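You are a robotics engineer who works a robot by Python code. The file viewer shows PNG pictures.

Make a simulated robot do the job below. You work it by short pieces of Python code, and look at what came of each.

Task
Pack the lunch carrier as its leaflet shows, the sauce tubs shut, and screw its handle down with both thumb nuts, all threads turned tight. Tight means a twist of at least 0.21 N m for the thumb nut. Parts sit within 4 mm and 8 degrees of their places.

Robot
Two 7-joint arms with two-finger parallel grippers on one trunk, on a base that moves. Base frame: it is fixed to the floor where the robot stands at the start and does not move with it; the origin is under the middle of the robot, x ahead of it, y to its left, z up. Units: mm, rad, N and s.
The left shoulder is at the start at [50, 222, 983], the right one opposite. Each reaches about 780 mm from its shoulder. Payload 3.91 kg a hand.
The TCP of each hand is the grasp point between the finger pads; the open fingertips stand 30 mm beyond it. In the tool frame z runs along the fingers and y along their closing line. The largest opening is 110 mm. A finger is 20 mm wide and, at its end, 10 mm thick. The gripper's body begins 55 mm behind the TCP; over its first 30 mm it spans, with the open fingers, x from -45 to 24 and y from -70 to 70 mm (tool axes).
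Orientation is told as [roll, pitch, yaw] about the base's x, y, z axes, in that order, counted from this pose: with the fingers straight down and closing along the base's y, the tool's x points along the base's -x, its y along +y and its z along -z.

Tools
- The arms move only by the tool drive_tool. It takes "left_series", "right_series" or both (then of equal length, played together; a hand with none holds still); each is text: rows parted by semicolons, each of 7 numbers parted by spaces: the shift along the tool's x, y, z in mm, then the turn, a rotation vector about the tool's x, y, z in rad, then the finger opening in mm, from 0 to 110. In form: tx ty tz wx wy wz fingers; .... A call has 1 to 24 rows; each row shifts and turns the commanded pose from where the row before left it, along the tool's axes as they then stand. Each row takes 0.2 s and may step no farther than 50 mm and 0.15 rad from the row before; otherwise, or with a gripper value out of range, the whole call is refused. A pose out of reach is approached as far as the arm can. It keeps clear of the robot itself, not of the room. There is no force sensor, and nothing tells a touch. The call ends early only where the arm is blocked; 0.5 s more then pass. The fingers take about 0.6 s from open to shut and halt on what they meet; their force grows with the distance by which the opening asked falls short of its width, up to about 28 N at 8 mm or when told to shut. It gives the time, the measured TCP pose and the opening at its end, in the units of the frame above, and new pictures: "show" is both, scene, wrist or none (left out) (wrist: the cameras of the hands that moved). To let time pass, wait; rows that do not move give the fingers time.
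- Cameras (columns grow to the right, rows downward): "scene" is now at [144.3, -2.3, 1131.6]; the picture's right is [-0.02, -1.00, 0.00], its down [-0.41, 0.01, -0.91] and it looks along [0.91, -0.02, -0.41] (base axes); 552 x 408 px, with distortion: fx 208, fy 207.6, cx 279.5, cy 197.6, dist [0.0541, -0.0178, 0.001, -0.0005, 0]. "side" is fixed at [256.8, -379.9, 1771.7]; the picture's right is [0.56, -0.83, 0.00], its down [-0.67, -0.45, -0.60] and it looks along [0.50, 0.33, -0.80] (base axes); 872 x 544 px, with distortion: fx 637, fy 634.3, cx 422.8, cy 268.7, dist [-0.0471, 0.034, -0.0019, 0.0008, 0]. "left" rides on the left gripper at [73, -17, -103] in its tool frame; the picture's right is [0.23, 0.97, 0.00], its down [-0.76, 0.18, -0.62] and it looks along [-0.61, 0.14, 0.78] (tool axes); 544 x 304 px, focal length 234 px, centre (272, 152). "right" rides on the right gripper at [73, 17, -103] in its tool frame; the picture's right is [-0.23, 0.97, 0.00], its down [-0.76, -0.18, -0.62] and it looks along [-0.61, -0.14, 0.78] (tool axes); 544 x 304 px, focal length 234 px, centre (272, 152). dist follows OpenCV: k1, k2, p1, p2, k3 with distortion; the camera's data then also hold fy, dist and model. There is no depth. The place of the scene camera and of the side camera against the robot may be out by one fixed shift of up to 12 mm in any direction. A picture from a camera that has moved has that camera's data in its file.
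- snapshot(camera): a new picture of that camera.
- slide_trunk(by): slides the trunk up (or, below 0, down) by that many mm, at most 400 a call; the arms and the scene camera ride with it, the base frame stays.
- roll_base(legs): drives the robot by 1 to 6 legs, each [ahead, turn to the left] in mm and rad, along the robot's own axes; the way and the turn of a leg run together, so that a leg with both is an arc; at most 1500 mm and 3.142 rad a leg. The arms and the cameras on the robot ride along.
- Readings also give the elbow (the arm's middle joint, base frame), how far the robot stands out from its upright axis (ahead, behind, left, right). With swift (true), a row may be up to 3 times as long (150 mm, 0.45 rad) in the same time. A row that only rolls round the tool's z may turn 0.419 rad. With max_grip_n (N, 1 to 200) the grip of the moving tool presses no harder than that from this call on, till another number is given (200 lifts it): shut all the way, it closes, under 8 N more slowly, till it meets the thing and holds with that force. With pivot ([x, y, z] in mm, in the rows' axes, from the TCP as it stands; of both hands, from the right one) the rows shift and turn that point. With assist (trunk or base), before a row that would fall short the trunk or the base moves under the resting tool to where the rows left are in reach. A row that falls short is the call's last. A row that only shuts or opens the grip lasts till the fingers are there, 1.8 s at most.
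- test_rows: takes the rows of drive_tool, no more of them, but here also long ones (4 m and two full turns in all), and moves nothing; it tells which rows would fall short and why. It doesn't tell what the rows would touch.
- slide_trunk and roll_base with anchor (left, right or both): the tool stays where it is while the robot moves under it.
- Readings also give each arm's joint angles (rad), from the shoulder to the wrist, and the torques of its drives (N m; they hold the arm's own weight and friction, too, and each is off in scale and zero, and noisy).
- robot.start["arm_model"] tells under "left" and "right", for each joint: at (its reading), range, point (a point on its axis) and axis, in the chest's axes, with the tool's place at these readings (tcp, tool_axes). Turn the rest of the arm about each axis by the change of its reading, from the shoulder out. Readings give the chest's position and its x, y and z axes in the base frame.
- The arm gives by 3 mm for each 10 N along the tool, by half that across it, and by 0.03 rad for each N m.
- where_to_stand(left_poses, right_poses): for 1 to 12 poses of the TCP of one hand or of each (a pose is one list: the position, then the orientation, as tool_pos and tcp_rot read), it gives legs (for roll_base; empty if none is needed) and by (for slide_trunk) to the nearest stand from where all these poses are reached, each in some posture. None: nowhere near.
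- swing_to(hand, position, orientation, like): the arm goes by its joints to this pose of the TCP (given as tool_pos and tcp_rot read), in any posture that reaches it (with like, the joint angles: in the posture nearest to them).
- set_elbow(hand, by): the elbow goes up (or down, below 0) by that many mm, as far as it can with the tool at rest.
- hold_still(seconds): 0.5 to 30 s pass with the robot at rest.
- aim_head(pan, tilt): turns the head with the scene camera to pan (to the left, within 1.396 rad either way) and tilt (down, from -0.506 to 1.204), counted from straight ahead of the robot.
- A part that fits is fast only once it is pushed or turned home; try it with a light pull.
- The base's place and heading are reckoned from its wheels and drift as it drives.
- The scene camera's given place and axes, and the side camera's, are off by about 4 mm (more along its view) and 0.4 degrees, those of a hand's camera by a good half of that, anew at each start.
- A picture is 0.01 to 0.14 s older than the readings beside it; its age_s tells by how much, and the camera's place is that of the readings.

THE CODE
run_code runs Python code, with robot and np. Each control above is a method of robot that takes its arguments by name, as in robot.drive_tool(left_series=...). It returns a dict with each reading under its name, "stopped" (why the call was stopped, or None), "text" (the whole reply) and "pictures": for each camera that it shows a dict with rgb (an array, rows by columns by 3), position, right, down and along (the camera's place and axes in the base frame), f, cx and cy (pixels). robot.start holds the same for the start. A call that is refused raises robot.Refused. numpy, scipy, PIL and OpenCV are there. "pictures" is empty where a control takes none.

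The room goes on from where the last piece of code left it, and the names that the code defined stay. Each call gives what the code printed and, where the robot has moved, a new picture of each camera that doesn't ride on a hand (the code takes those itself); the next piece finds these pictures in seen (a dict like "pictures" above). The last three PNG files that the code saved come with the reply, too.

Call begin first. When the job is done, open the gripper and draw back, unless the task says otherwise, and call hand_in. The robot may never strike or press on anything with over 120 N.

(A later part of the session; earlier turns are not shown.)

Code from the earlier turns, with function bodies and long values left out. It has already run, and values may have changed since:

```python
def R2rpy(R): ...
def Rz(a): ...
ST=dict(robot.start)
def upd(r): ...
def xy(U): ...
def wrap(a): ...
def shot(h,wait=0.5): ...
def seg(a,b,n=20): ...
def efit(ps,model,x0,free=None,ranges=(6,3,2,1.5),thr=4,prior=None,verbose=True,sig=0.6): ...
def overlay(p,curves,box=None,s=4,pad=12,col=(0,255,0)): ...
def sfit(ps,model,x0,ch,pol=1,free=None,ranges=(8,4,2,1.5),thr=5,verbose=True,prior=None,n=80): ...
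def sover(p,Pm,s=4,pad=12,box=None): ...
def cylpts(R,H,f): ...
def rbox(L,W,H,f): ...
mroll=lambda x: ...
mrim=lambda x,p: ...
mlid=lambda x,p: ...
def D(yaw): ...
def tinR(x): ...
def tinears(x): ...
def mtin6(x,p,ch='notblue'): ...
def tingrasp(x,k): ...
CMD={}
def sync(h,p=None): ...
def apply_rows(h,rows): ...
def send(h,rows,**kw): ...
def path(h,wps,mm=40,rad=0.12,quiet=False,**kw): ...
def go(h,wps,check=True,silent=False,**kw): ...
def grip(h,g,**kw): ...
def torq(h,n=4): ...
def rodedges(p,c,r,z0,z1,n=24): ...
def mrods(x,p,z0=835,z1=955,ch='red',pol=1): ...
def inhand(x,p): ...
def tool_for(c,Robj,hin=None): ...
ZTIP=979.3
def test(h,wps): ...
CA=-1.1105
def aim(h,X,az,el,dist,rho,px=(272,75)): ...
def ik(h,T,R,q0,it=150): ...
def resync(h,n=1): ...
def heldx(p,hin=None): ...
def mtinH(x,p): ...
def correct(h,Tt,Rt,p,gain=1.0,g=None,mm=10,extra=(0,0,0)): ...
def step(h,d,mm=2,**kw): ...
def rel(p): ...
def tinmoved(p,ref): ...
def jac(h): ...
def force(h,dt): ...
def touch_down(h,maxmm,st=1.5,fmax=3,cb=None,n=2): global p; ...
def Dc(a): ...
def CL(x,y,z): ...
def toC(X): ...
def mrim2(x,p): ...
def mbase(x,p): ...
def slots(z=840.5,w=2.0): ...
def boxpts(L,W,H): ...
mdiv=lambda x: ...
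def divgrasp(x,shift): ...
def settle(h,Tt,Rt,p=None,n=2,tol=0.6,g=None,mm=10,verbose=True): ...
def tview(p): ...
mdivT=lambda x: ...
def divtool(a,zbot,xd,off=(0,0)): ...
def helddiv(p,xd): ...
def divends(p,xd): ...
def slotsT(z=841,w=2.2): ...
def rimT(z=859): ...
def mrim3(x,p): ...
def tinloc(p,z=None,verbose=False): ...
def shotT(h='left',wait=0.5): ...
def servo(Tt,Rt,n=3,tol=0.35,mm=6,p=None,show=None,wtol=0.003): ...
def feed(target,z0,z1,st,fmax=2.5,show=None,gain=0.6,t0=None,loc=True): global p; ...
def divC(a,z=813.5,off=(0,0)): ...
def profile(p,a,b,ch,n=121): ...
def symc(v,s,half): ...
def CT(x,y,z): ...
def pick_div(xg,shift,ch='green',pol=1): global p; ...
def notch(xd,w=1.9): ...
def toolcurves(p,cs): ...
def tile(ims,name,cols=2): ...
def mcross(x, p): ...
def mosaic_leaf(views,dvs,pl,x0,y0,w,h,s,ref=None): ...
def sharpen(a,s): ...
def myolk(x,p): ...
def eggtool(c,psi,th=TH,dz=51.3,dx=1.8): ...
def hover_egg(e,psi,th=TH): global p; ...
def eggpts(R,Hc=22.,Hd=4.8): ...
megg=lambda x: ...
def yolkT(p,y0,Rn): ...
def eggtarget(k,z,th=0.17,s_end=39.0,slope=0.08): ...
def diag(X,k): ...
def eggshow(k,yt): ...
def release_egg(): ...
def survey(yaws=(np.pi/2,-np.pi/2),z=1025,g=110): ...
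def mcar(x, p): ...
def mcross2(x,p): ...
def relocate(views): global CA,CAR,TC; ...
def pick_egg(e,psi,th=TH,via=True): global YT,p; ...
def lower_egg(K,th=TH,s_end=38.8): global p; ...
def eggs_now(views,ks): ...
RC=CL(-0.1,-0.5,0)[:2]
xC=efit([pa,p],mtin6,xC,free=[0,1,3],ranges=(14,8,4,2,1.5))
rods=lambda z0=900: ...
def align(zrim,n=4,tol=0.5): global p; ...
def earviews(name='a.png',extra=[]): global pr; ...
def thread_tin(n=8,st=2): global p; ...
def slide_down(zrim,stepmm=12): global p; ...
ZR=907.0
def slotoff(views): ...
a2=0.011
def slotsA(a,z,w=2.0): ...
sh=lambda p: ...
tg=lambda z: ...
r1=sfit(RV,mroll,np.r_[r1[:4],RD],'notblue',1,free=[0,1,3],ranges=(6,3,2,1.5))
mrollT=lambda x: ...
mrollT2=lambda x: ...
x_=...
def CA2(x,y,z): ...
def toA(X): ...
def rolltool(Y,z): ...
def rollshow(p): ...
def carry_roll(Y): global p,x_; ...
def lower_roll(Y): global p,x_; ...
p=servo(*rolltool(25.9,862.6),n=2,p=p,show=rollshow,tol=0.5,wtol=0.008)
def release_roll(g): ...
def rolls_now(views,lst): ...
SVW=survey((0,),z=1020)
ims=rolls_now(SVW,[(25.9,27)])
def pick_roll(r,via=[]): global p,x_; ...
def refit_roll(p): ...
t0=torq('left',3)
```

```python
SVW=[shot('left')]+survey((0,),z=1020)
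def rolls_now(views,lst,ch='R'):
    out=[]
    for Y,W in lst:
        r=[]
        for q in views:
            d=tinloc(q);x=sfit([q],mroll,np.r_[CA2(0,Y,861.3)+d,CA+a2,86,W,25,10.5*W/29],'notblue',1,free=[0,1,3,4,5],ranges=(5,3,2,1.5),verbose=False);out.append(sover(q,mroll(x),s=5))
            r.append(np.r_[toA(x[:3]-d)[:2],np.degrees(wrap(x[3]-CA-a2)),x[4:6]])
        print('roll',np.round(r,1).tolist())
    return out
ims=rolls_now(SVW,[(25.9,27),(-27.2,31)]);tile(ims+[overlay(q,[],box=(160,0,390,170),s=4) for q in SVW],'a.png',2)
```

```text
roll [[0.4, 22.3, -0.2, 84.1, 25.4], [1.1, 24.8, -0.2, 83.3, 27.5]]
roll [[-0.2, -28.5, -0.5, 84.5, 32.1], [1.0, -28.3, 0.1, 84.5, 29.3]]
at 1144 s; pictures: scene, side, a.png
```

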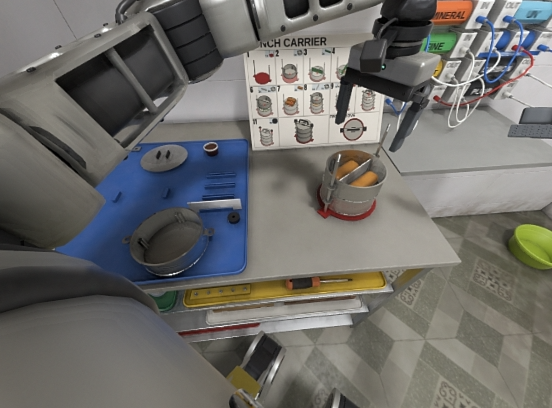

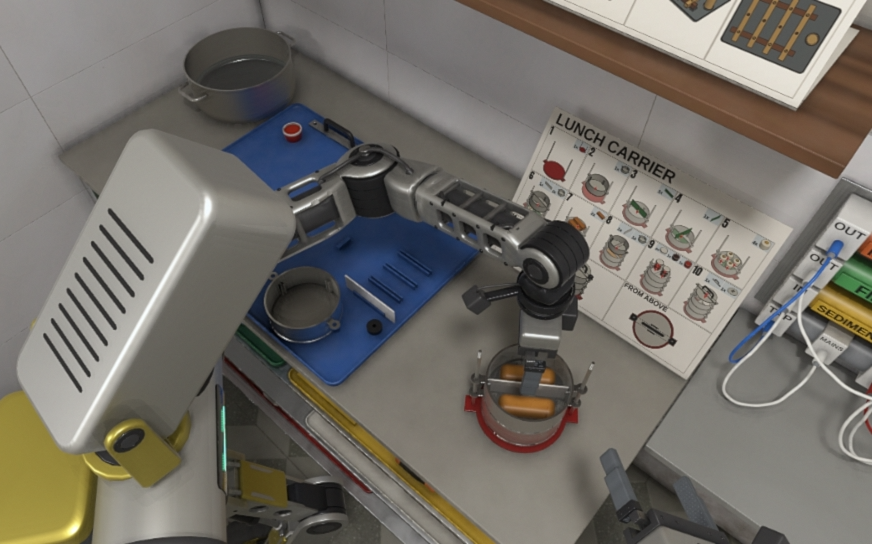

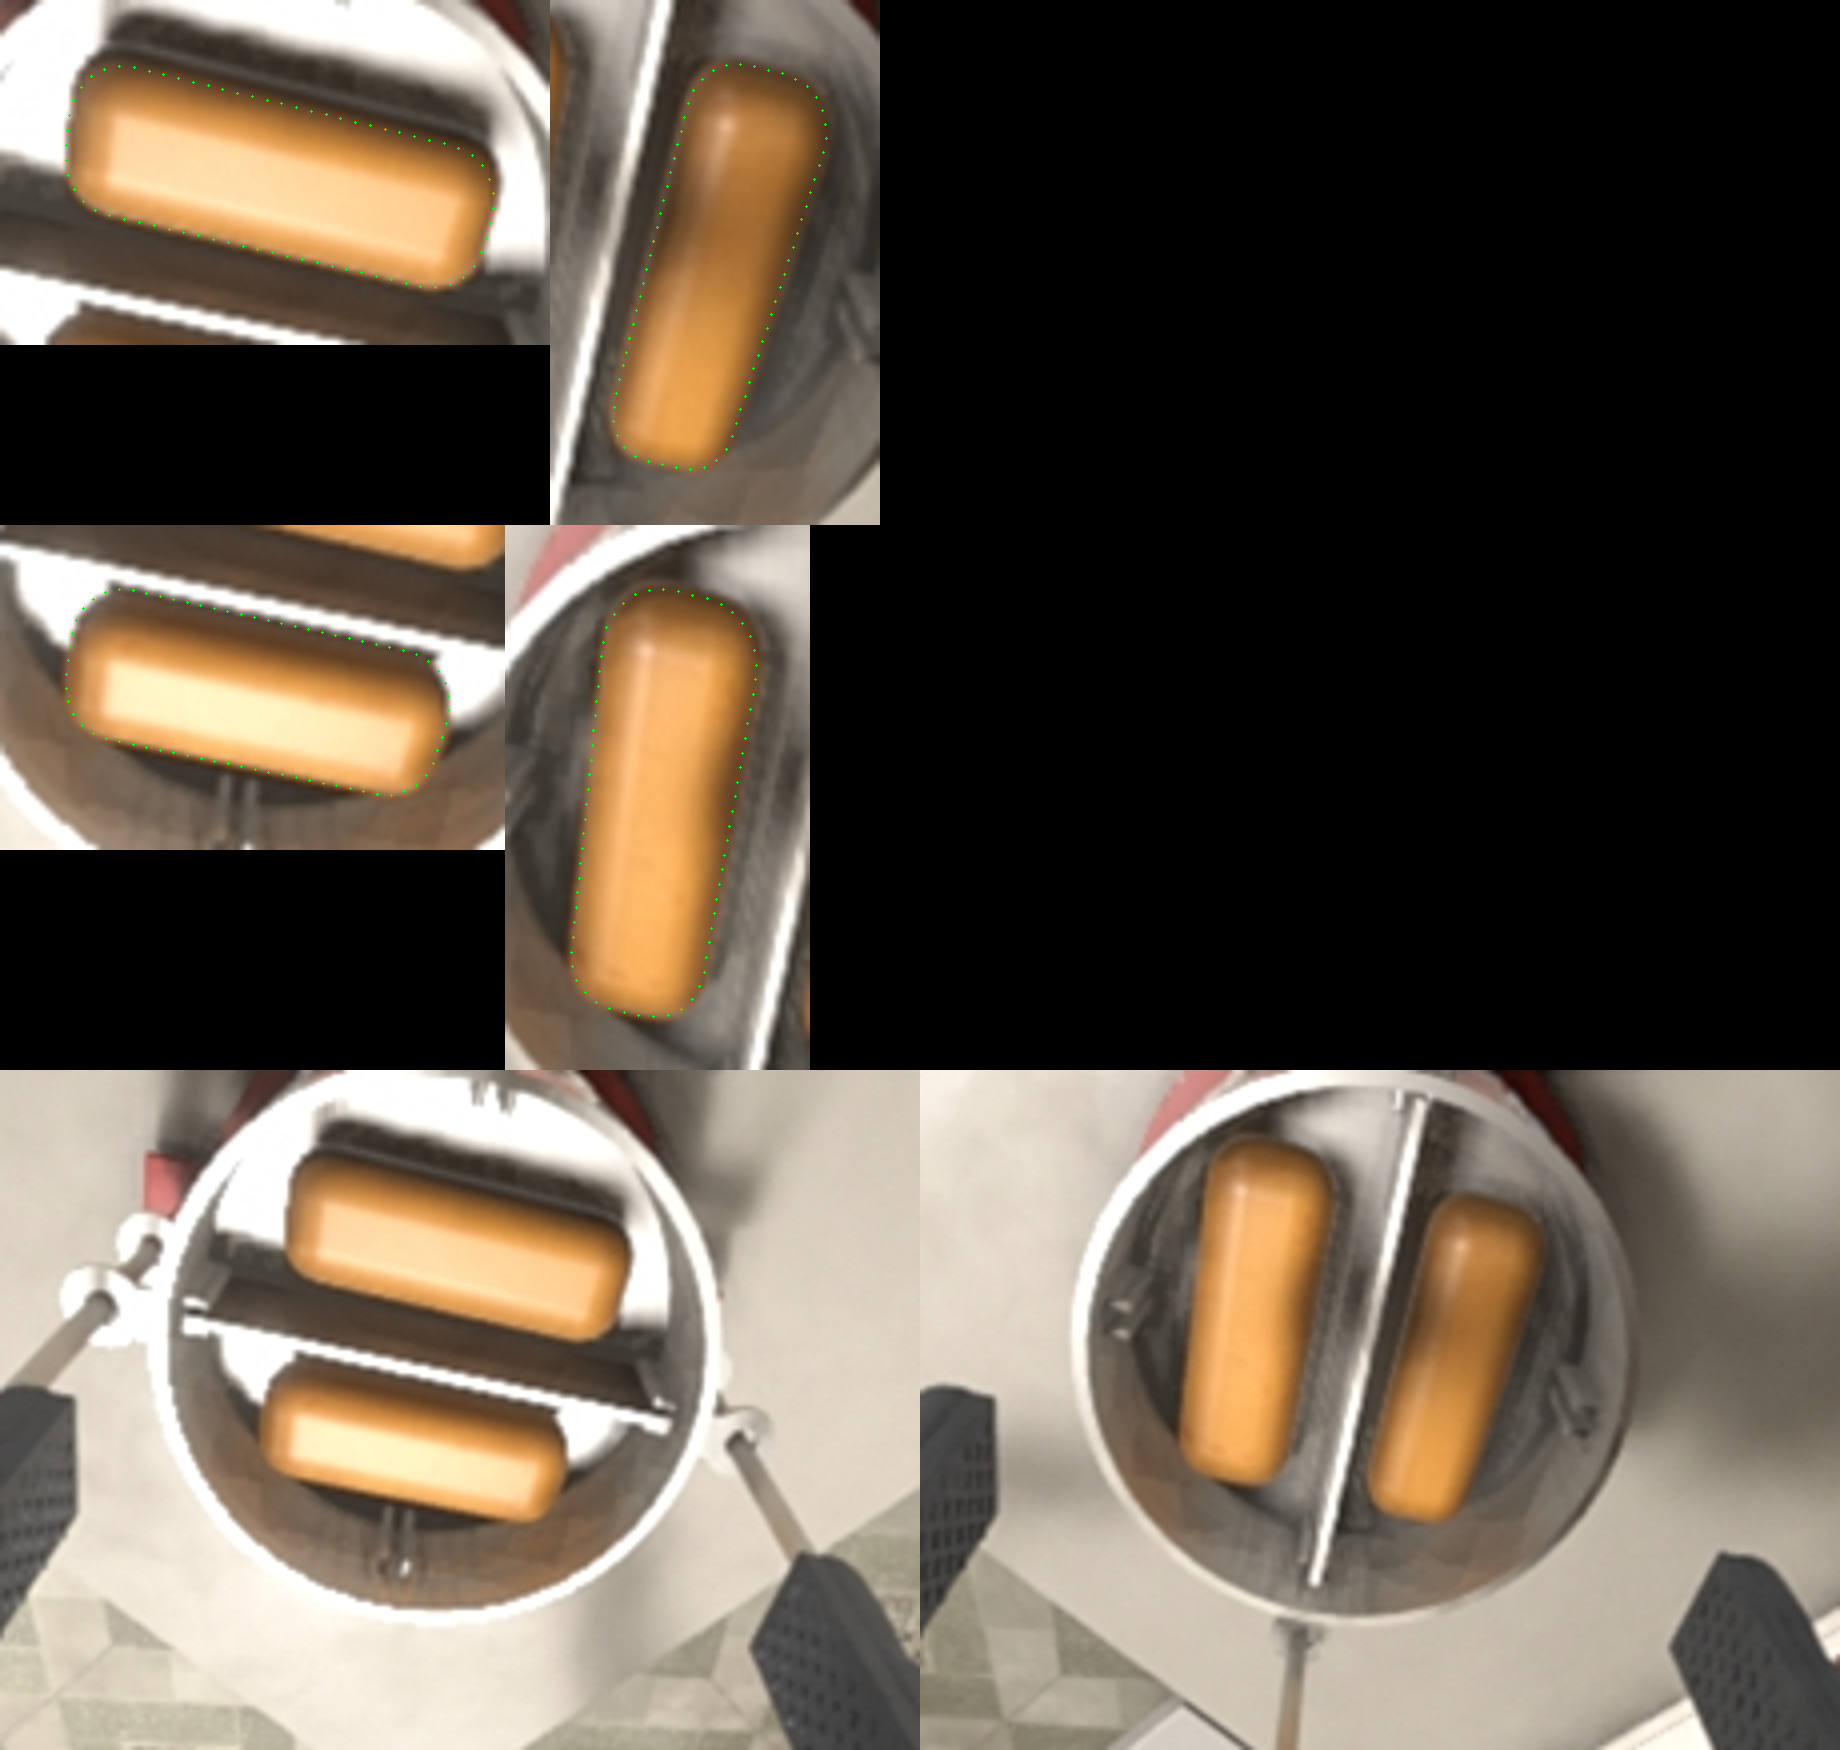

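```python
tgp=lambda z:(CA2(0,-0.8,z),Dc(a2))
shp=lambda p:np.r_[toA(p['T']),1000*wrap(R2rpy(p['R'])[2]-CA-a2)]
go('left',[(CA2(0,-0.8,990),Dc(a2),88),(CA2(0,-0.8,945),Dc(a2),88,15)],max_grip_n=4);p=servo(*tgp(945),n=2,show=shp);print(ST['left_finger_gap'])
ok=feed(tgp,945,899.5,5.7,show=shp,gain=0.6,fmax=1.2)
def fingers(p,g=None):
    g=g or p['gap'];return [np.vstack([seg(p['T']+p['R']@[-10,s*(g/2+t),30],p['T']+p['R']@[10,s*(g/2+t),30],8)[0] for t in(0,10)]) for s in(1,-1)]
tile([overlay(p,rimT(ZR)+fingers(p),box=(100,0,460,220),s=4)],'a.png',2)
```

```text
l xyz [ 703.6 -270.   946.2] err [-2.   0.   1.2] [-2.  4. -4.] gap 93.4 q [ 1.52  0.4  -1.44  1.36  1.5  -1.66  0.64] elb [ 719.  116. 1108.] 
  lacks [ 0.01  0.46 -1.51] [ 3.  -1.2  3.8] d [-0.67 -0.62 -0.48] [ -0.02  -1.26 946.51  -3.84]
  lacks [ 0.06  0.46 -0.51] [ 3.3 -1.6  2.4] d [-0.13  0.01  0.07] [ -0.07  -1.26 945.51  -2.38]
  lacks [-0.68 -0.35  0.49] [ 1.8 -3.1 -5.5] d [-0.84  0.32 -0.16] [  0.68  -0.46 944.51   5.46]
87.5
z 939.3 F [ 0.1  0.  -0.4] [  0.7  -0.6 939.3   6.8]
z 933.6 F [ 0.2  0.2 -0.4] [  0.3  -0.5 933.2  -3.8]
z 927.9 F [ 0.4  0.3 -0.3] [ -0.1  -0.9 927.5  -3.2]
z 922.2 F [ 0.3  0.4 -0.3] [ -0.7  -0.7 922.5   5.1]
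z 916.5 F [ 0.5  0.3 -0.3] [ -0.   -1.1 916.5  -1. ]
z 910.8 F [ 0.4  0.2 -0.2] [ -0.6  -0.1 910.6   0.1]
z 905.1 F [ 0.7  0.1 -0.4] [ -0.1  -1.5 905.2  -1.2]
z 899.5 F [ 0.6  0.2 -0.4] [ -0.2  -1.4 899.   -1.1]
at 1165 s; pictures: scene, side, a.png
```

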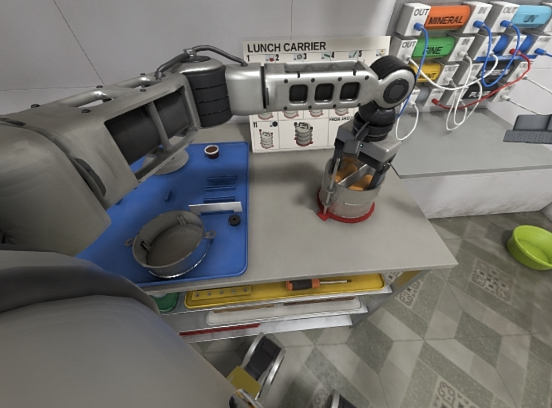

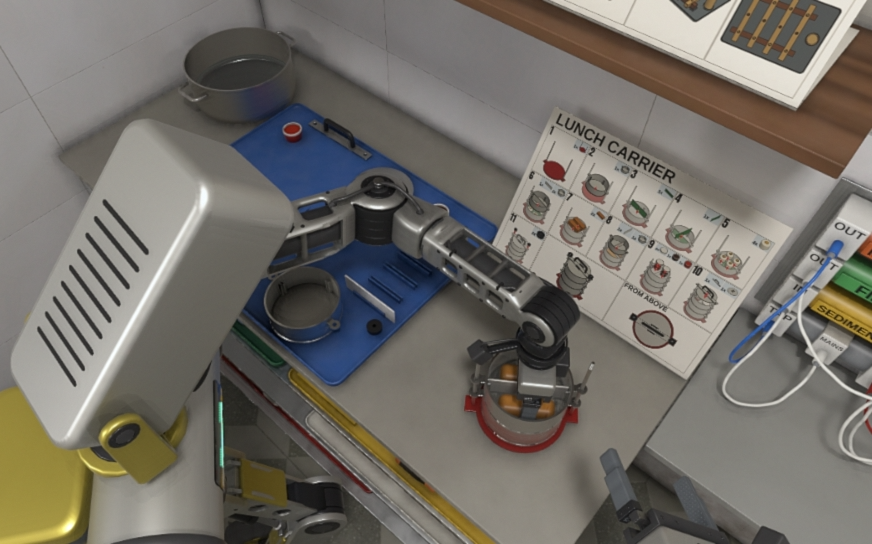

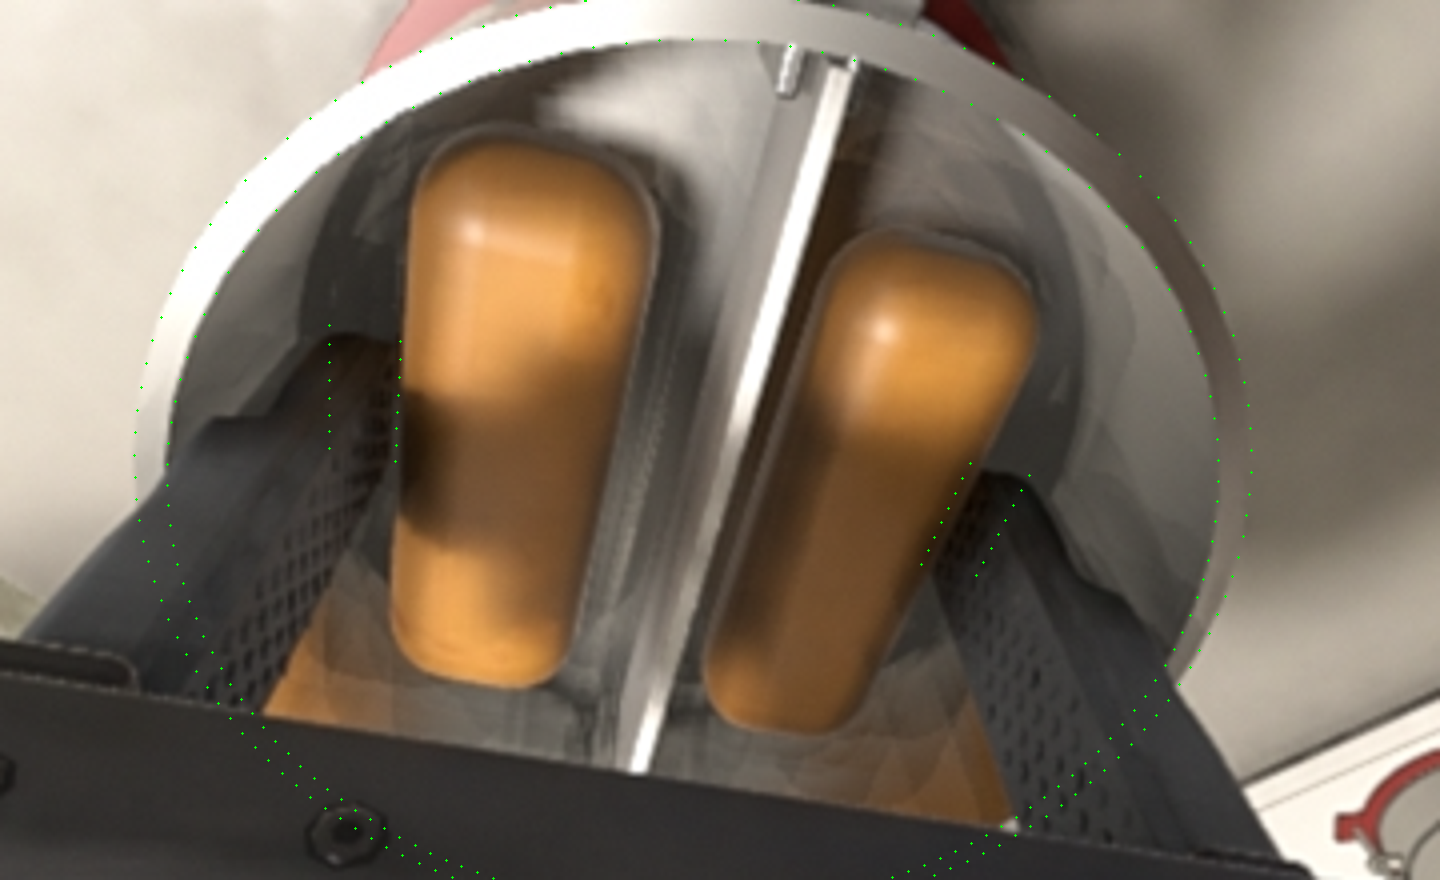

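```python
def rollsP(p,Ys):
    o=[];ims=[]
    for Y,W in Ys:
        x=sfit([p],mroll,np.r_[CA2(0,Y,861.3),CA+a2,86,W,25,10.5*W/29],'notblue',1,free=[0,1,3,4,5],ranges=(7,4,2,1.5),verbose=False);ims.append(sover(p,mroll(x),s=4))
        o.append(np.r_[toA(x[:3])[:2],np.degrees(wrap(x[3]-CA-a2)),x[4:6]].round(1).tolist())
    print(p['gap'],toA(p['T']),o);return ims,o
ims,o=rollsP(p,[(25.6,27),(-27.5,31)])
for g in(81,75):
    grip('left',g,max_grip_n=4);p=shotT(wait=1.5);ims,o=rollsP(p,[(min(o[0][1],toA(p['T'])[1]+p['gap']/2-13.5),27),(max(o[1][1],toA(p['T'])[1]-p['gap']/2+15.5),31)])
tile([overlay(p,rimT(ZR)+fingers(p),box=(100,0,460,220),s=4)]+ims,'a.png',3)
```

```text
87.5 [ -0.23  -1.43 899.  ] [[1.7, 24.8, -2.6, 82.5, 26.4], [1.6, -28.2, -0.0, 84.2, 30.1]]
gap 80.0 
80.0 [  0.28  -0.72 898.99] [[1.6, 24.0, -2.3, 82.6, 26.5], [1.3, -25.8, -0.1, 84.8, 29.0]]
gap 76.3 
75.9 [  0.3   -0.82 899.13] [[1.1, 23.5, -0.6, 83.8, 25.2], [1.5, -23.3, 0.3, 84.2, 31.5]]
tile scaled 0.9057971014492754
at 1169 s; pictures: scene, side, a.png
```

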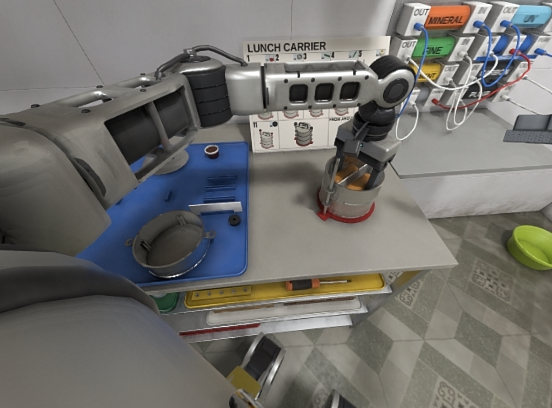

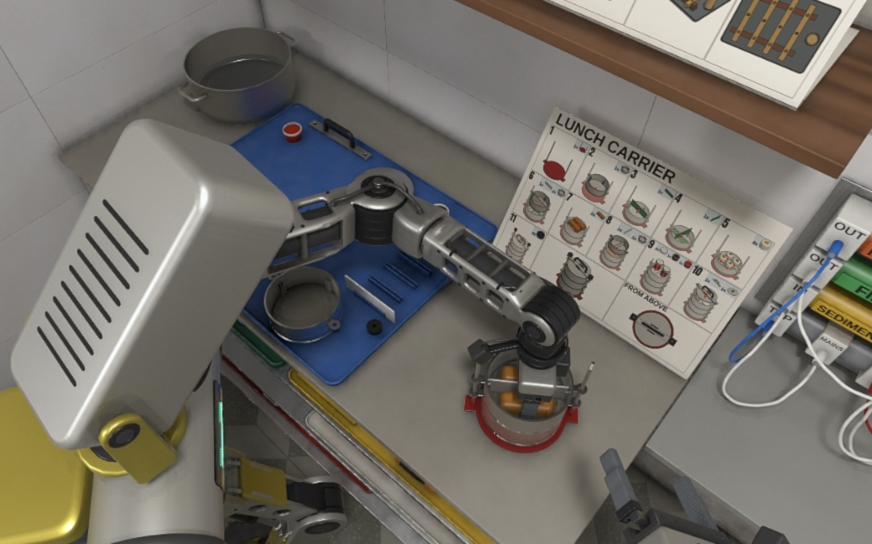

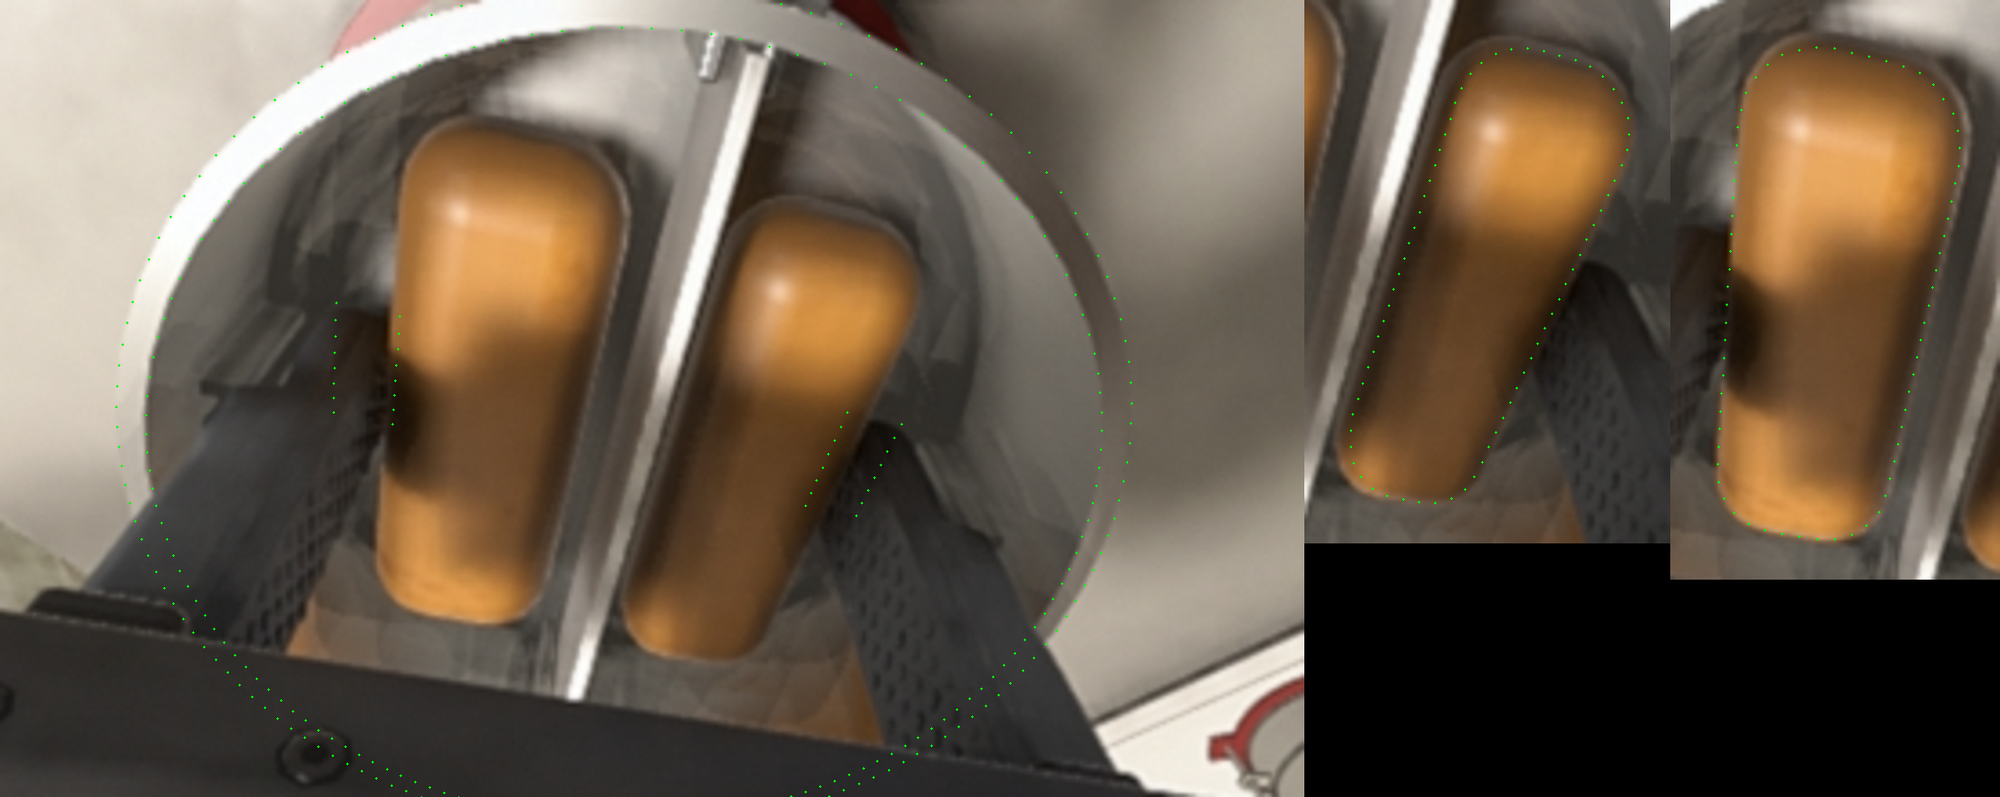

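```python
grip('left',72,max_grip_n=4);p=shotT(wait=1.5);ims,o=rollsP(p,[(22.3,27),(-22,31)])
grip('left',81);step('left',[0,0,12],mm=4);step('left',[0,0,35],mm=10);go('left',[(np.r_[CMD['left'][0][:2],1030],None,None,25)],silent=True)
SVW=survey((0,np.pi/2),z=1020)
ims=rolls_now(SVW,[(22,27),(-22,31)]);tile(ims+[overlay(q,[],box=(160,0,390,170),s=4) for q in SVW],'a.png',2)
for k in(-1,0):
    G,Rg=tingrasp(xC,k);print(k,G,R2rpy(Rg),test('left',[(xy([800,20,1050]),D(-0.5),26),(G+[0,0,1000],Rg,26),(G+[0,0,861],Rg,26)]))
print(xC)
```

```text
gap 72.2 
72.2 [  0.28  -0.78 899.03] [[1.3, 23.5, -1.4, 83.6, 20.5], [1.4, -21.0, 0.3, 84.3, 31.3]]
gap 81.3 
roll [[1.1, 21.0, -0.1, 83.4, 25.9], [0.2, 23.7, 0.1, 83.9, 21.6]]
roll [[0.8, -21.2, 0.2, 84.8, 29.3], [-0.4, -20.5, -0.1, 84.9, 30.4]]
-1 [687.52  89.81   0.  ] [0.   0.   0.62] every row is in reach
0 [613.99 193.36   0.  ] [ 0.    0.   -2.52] left hand would fall short: row 4, 5 (row 4: joint 4 at its end (1 is at the shoulder); short by 82.0 mm and 0.489 rad; the last pose is in reach with the trunk moved by 100.0 mm; with assist the robot looks for a place from which the rows are in reach)
[650.75 141.58 857.     1.46   0.     0.  ]
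at 1180 s; pictures: scene, side, a.png
```

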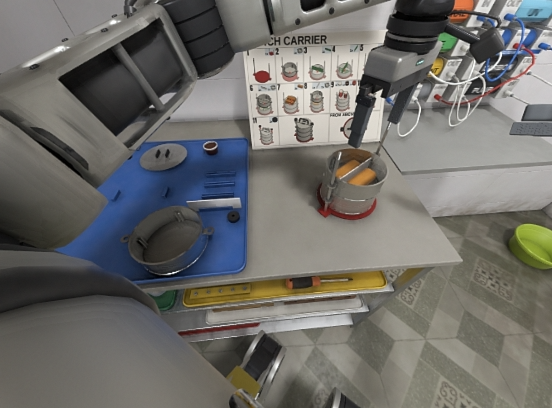

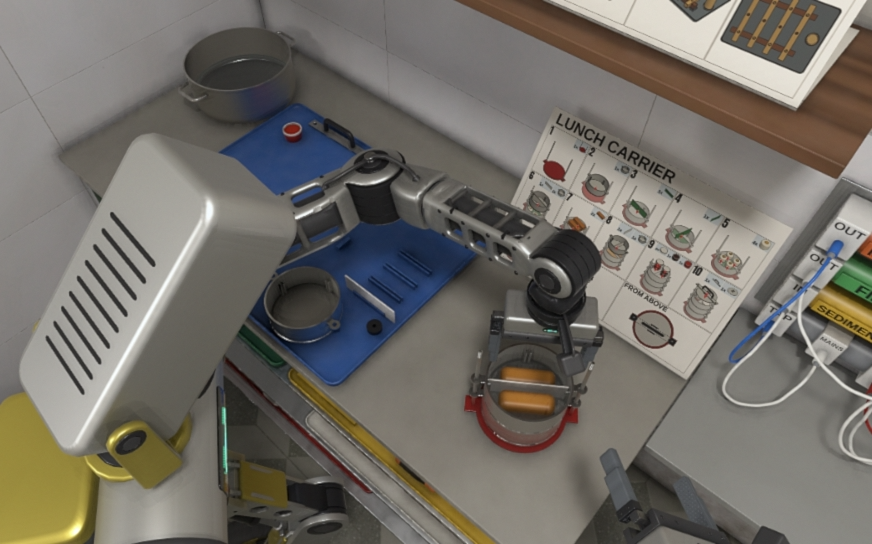

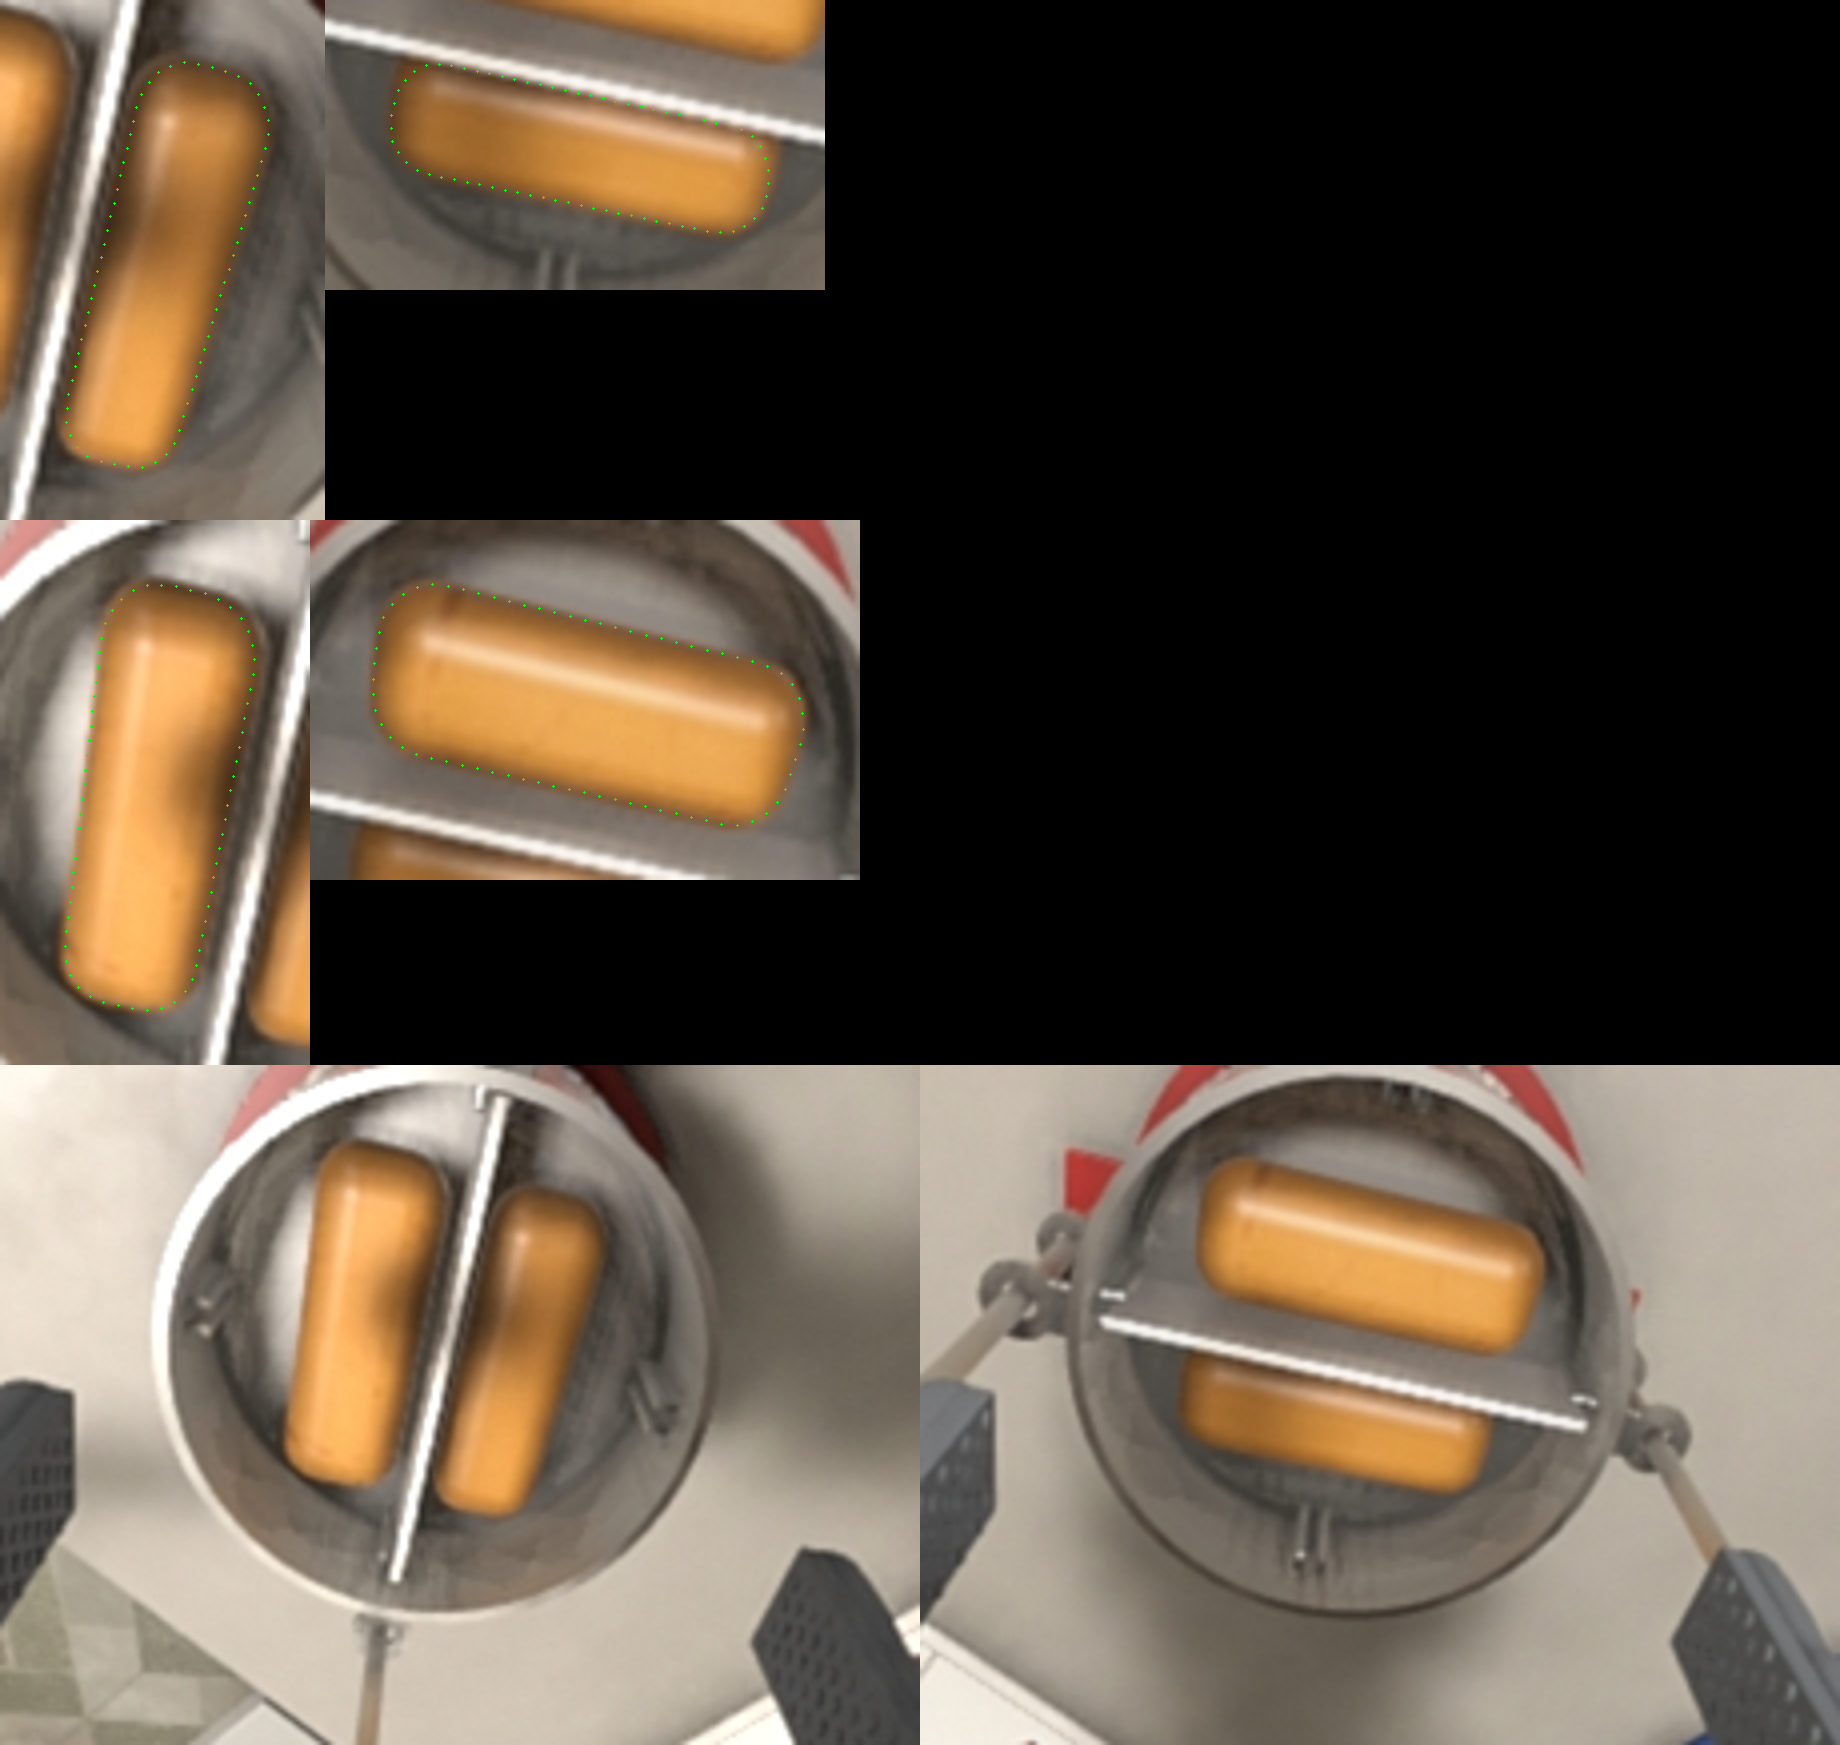

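```python
G,Rg=tingrasp(xC,-1)
go('left',[(xy([800,20,1050]),D(0.3),26),(G+[0,0,1000],Rg,26),(G+[0,0,940],Rg,26,20)],max_grip_n=200)
p=shot('left');x=efit([p],mtin6,xC,free=[0,1,2,3],ranges=(4,2,1.5));pa=p
G,Rg=tingrasp(x,-1);p=settle('left',G+[0,0,900],Rg,p)
x2=efit([p],mtin6,x,free=[0,1,2,3],ranges=(3,2,1.5))
tile([overlay(pa,mtin6(x,pa),box=(0,0,544,304),s=3),overlay(p,mtin6(x2,p),box=(0,0,544,304),s=3)],'a.png',1)
```

```text
l xyz [687.   90.6 940.7] err [-0.5  0.8  0.7] [-4.  1. -3.] gap 25.8 q [ 1.55  1.74 -1.47  2.46  1.64 -1.61  2.1 ] elb [ 587.  462. 1116.] 
fit [651.602, 140.386, 858.77, 1.462, 0.0, 0.0] n 182 med|r| 0.13 inl 0.87
settled, lacks [1.   0.81 0.65] [-2.5  0.1  0.2]
fit [650.52, 139.602, 857.179, 1.464, 0.0, 0.0] n 186 med|r| 0.15 inl 0.85
at 1187 s; pictures: scene, side, a.png
```

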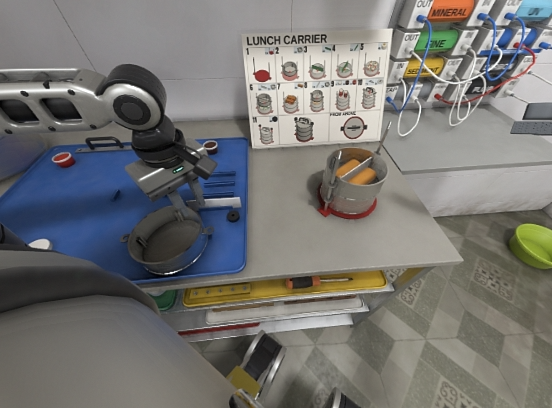

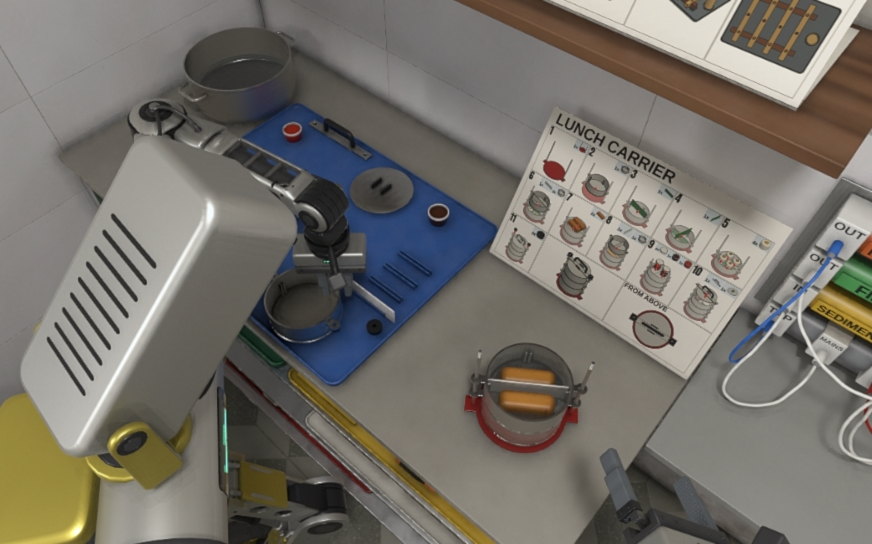

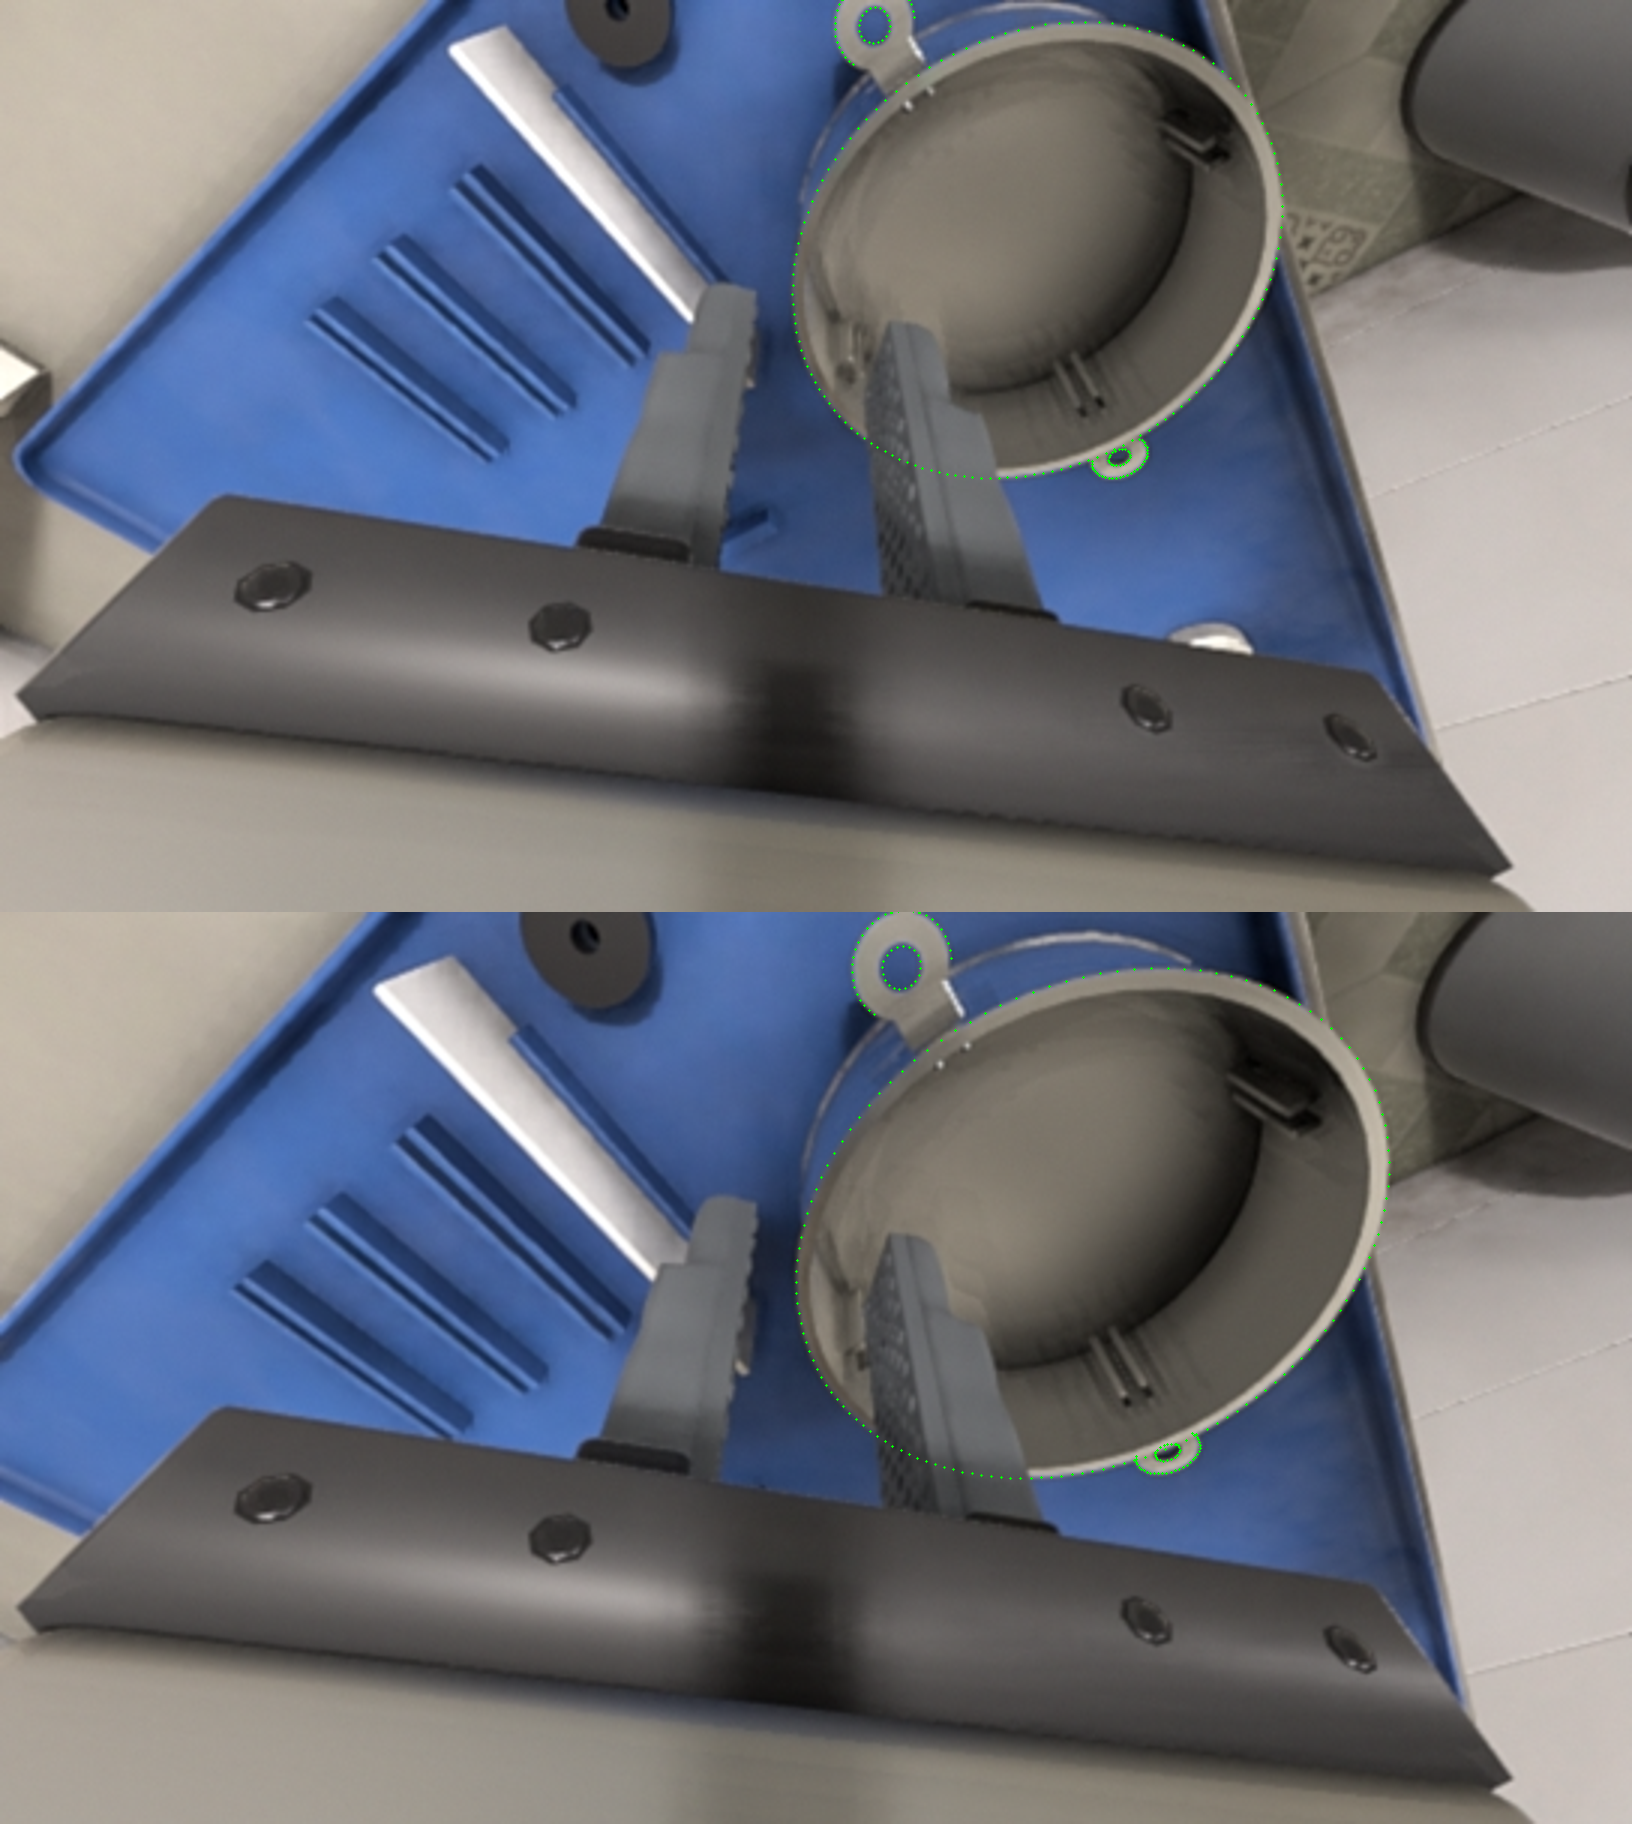

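```python
G,Rg=tingrasp(x2,-1)
t0=torq('left',2)
correct('left',G+[0,0,861],Rg,p,mm=8);p=shot('left');print('F',force('left',torq('left',2)-t0))
x3=efit([p],mtin6,x2,free=[0,1,2,3],ranges=(3,2,1.5));print(inhand(x3,p)[0])
G,Rg=tingrasp(x3,-1);p=settle('left',G+[0,0,861],Rg,p,n=1)
grip('left',0);p=shot('left');x4=efit([p],mtin6,x3,free=[0,1,2,3,4,5],ranges=(3,2,1.5));print(inhand(x4,p)[0])
step('left',[0,0,10],mm=4);step('left',[0,0,15],mm=8);p=shot('left')
x5=efit([p],mtin6,x4+[0,0,25,0,0,0],free=[0,1,2,3,4,5],ranges=(3,2,1.5));HIN=inhand(x5,p);print(HIN)
im1=overlay(p,mtin6(x5,p),box=(0,0,544,304),s=3)
Th,Rh=tool_for([*RC,ZTIP+80],Rz(CA));print(Th,R2rpy(Rh))
if abs(HIN[0][2]-5)<3 and abs(HIN[0][1]-63.3)<1.5:
    go('left',[(np.r_[CMD['left'][0][:2],935],None,None,15),([790,70,960],None,None,20),([790,40,1065],D(-0.6),None,20),([730,-90,1065],Rh,None,20),(Th,Rh,None,25)],rad=0.09)
    p=shot('left');p=settle('left',Th,Rh,p,n=1)
    xh=efit([p],mtinH,heldx(p),ranges=(3,2,1.5),prior=[1,1,1,.01,.01,.01]);print(inhand(xh,p),rel(p))
    tile([im1,overlay(p,mtinH(xh,p)+rods(),box=(0,0,544,304),s=3)],'a.png',1)
```

```text
F [ 0.92 -0.54 -1.37]
fit [650.801, 140.531, 856.451, 1.468, 0.0, 0.0] n 139 med|r| 0.23 inl 0.82
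[ 0.22 63.78  4.11]
settled, lacks [-0.31  0.11  0.32] [ 2.8 -0.8  0.6]
gap 3.4 
fit [651.652, 140.519, 856.213, 1.457, 0.003, -0.003] n 110 med|r| 0.17 inl 0.83
[-0.5  63.27  4.35]
fit [651.906, 140.659, 882.115, 1.452, 0.0, -0.004] n 105 med|r| 0.15 inl 0.81
(array([-0.54, 63.25,  4.33]), array([[-0.68,  0.73,  0.01],
       [ 0.73,  0.68, -0.  ],
       [-0.01,  0.  , -1.  ]]))
[ 646.59 -248.3  1063.72] [-0.    0.01 -1.92]
l xyz [ 646.6 -248.4 1064.9] err [ 0.  -0.1  1.2] [-1.  7.  2.] gap 3.4 q [ 1.84  0.39 -1.47  1.49  1.81 -1.79 -0.01] elb [ 711.  120. 1188.] 
settled, lacks [ 0.34  0.01 -0.48] [ 4.2 -0.6  4.6]
fit [705.427, -270.896, 1059.341, -1.105, -0.003, -0.002] n 91 med|r| 0.12 inl 0.93
(array([-0.67, 63.34,  4.83]), array([[-0.68,  0.73,  0.01],
       [ 0.73,  0.68, -0.  ],
       [-0.01,  0.  , -1.  ]])) [[-0.77 -0.51 71.81]
 [-0.13 -0.18 71.27]]
at 1206 s; pictures: scene, side, a.png
```

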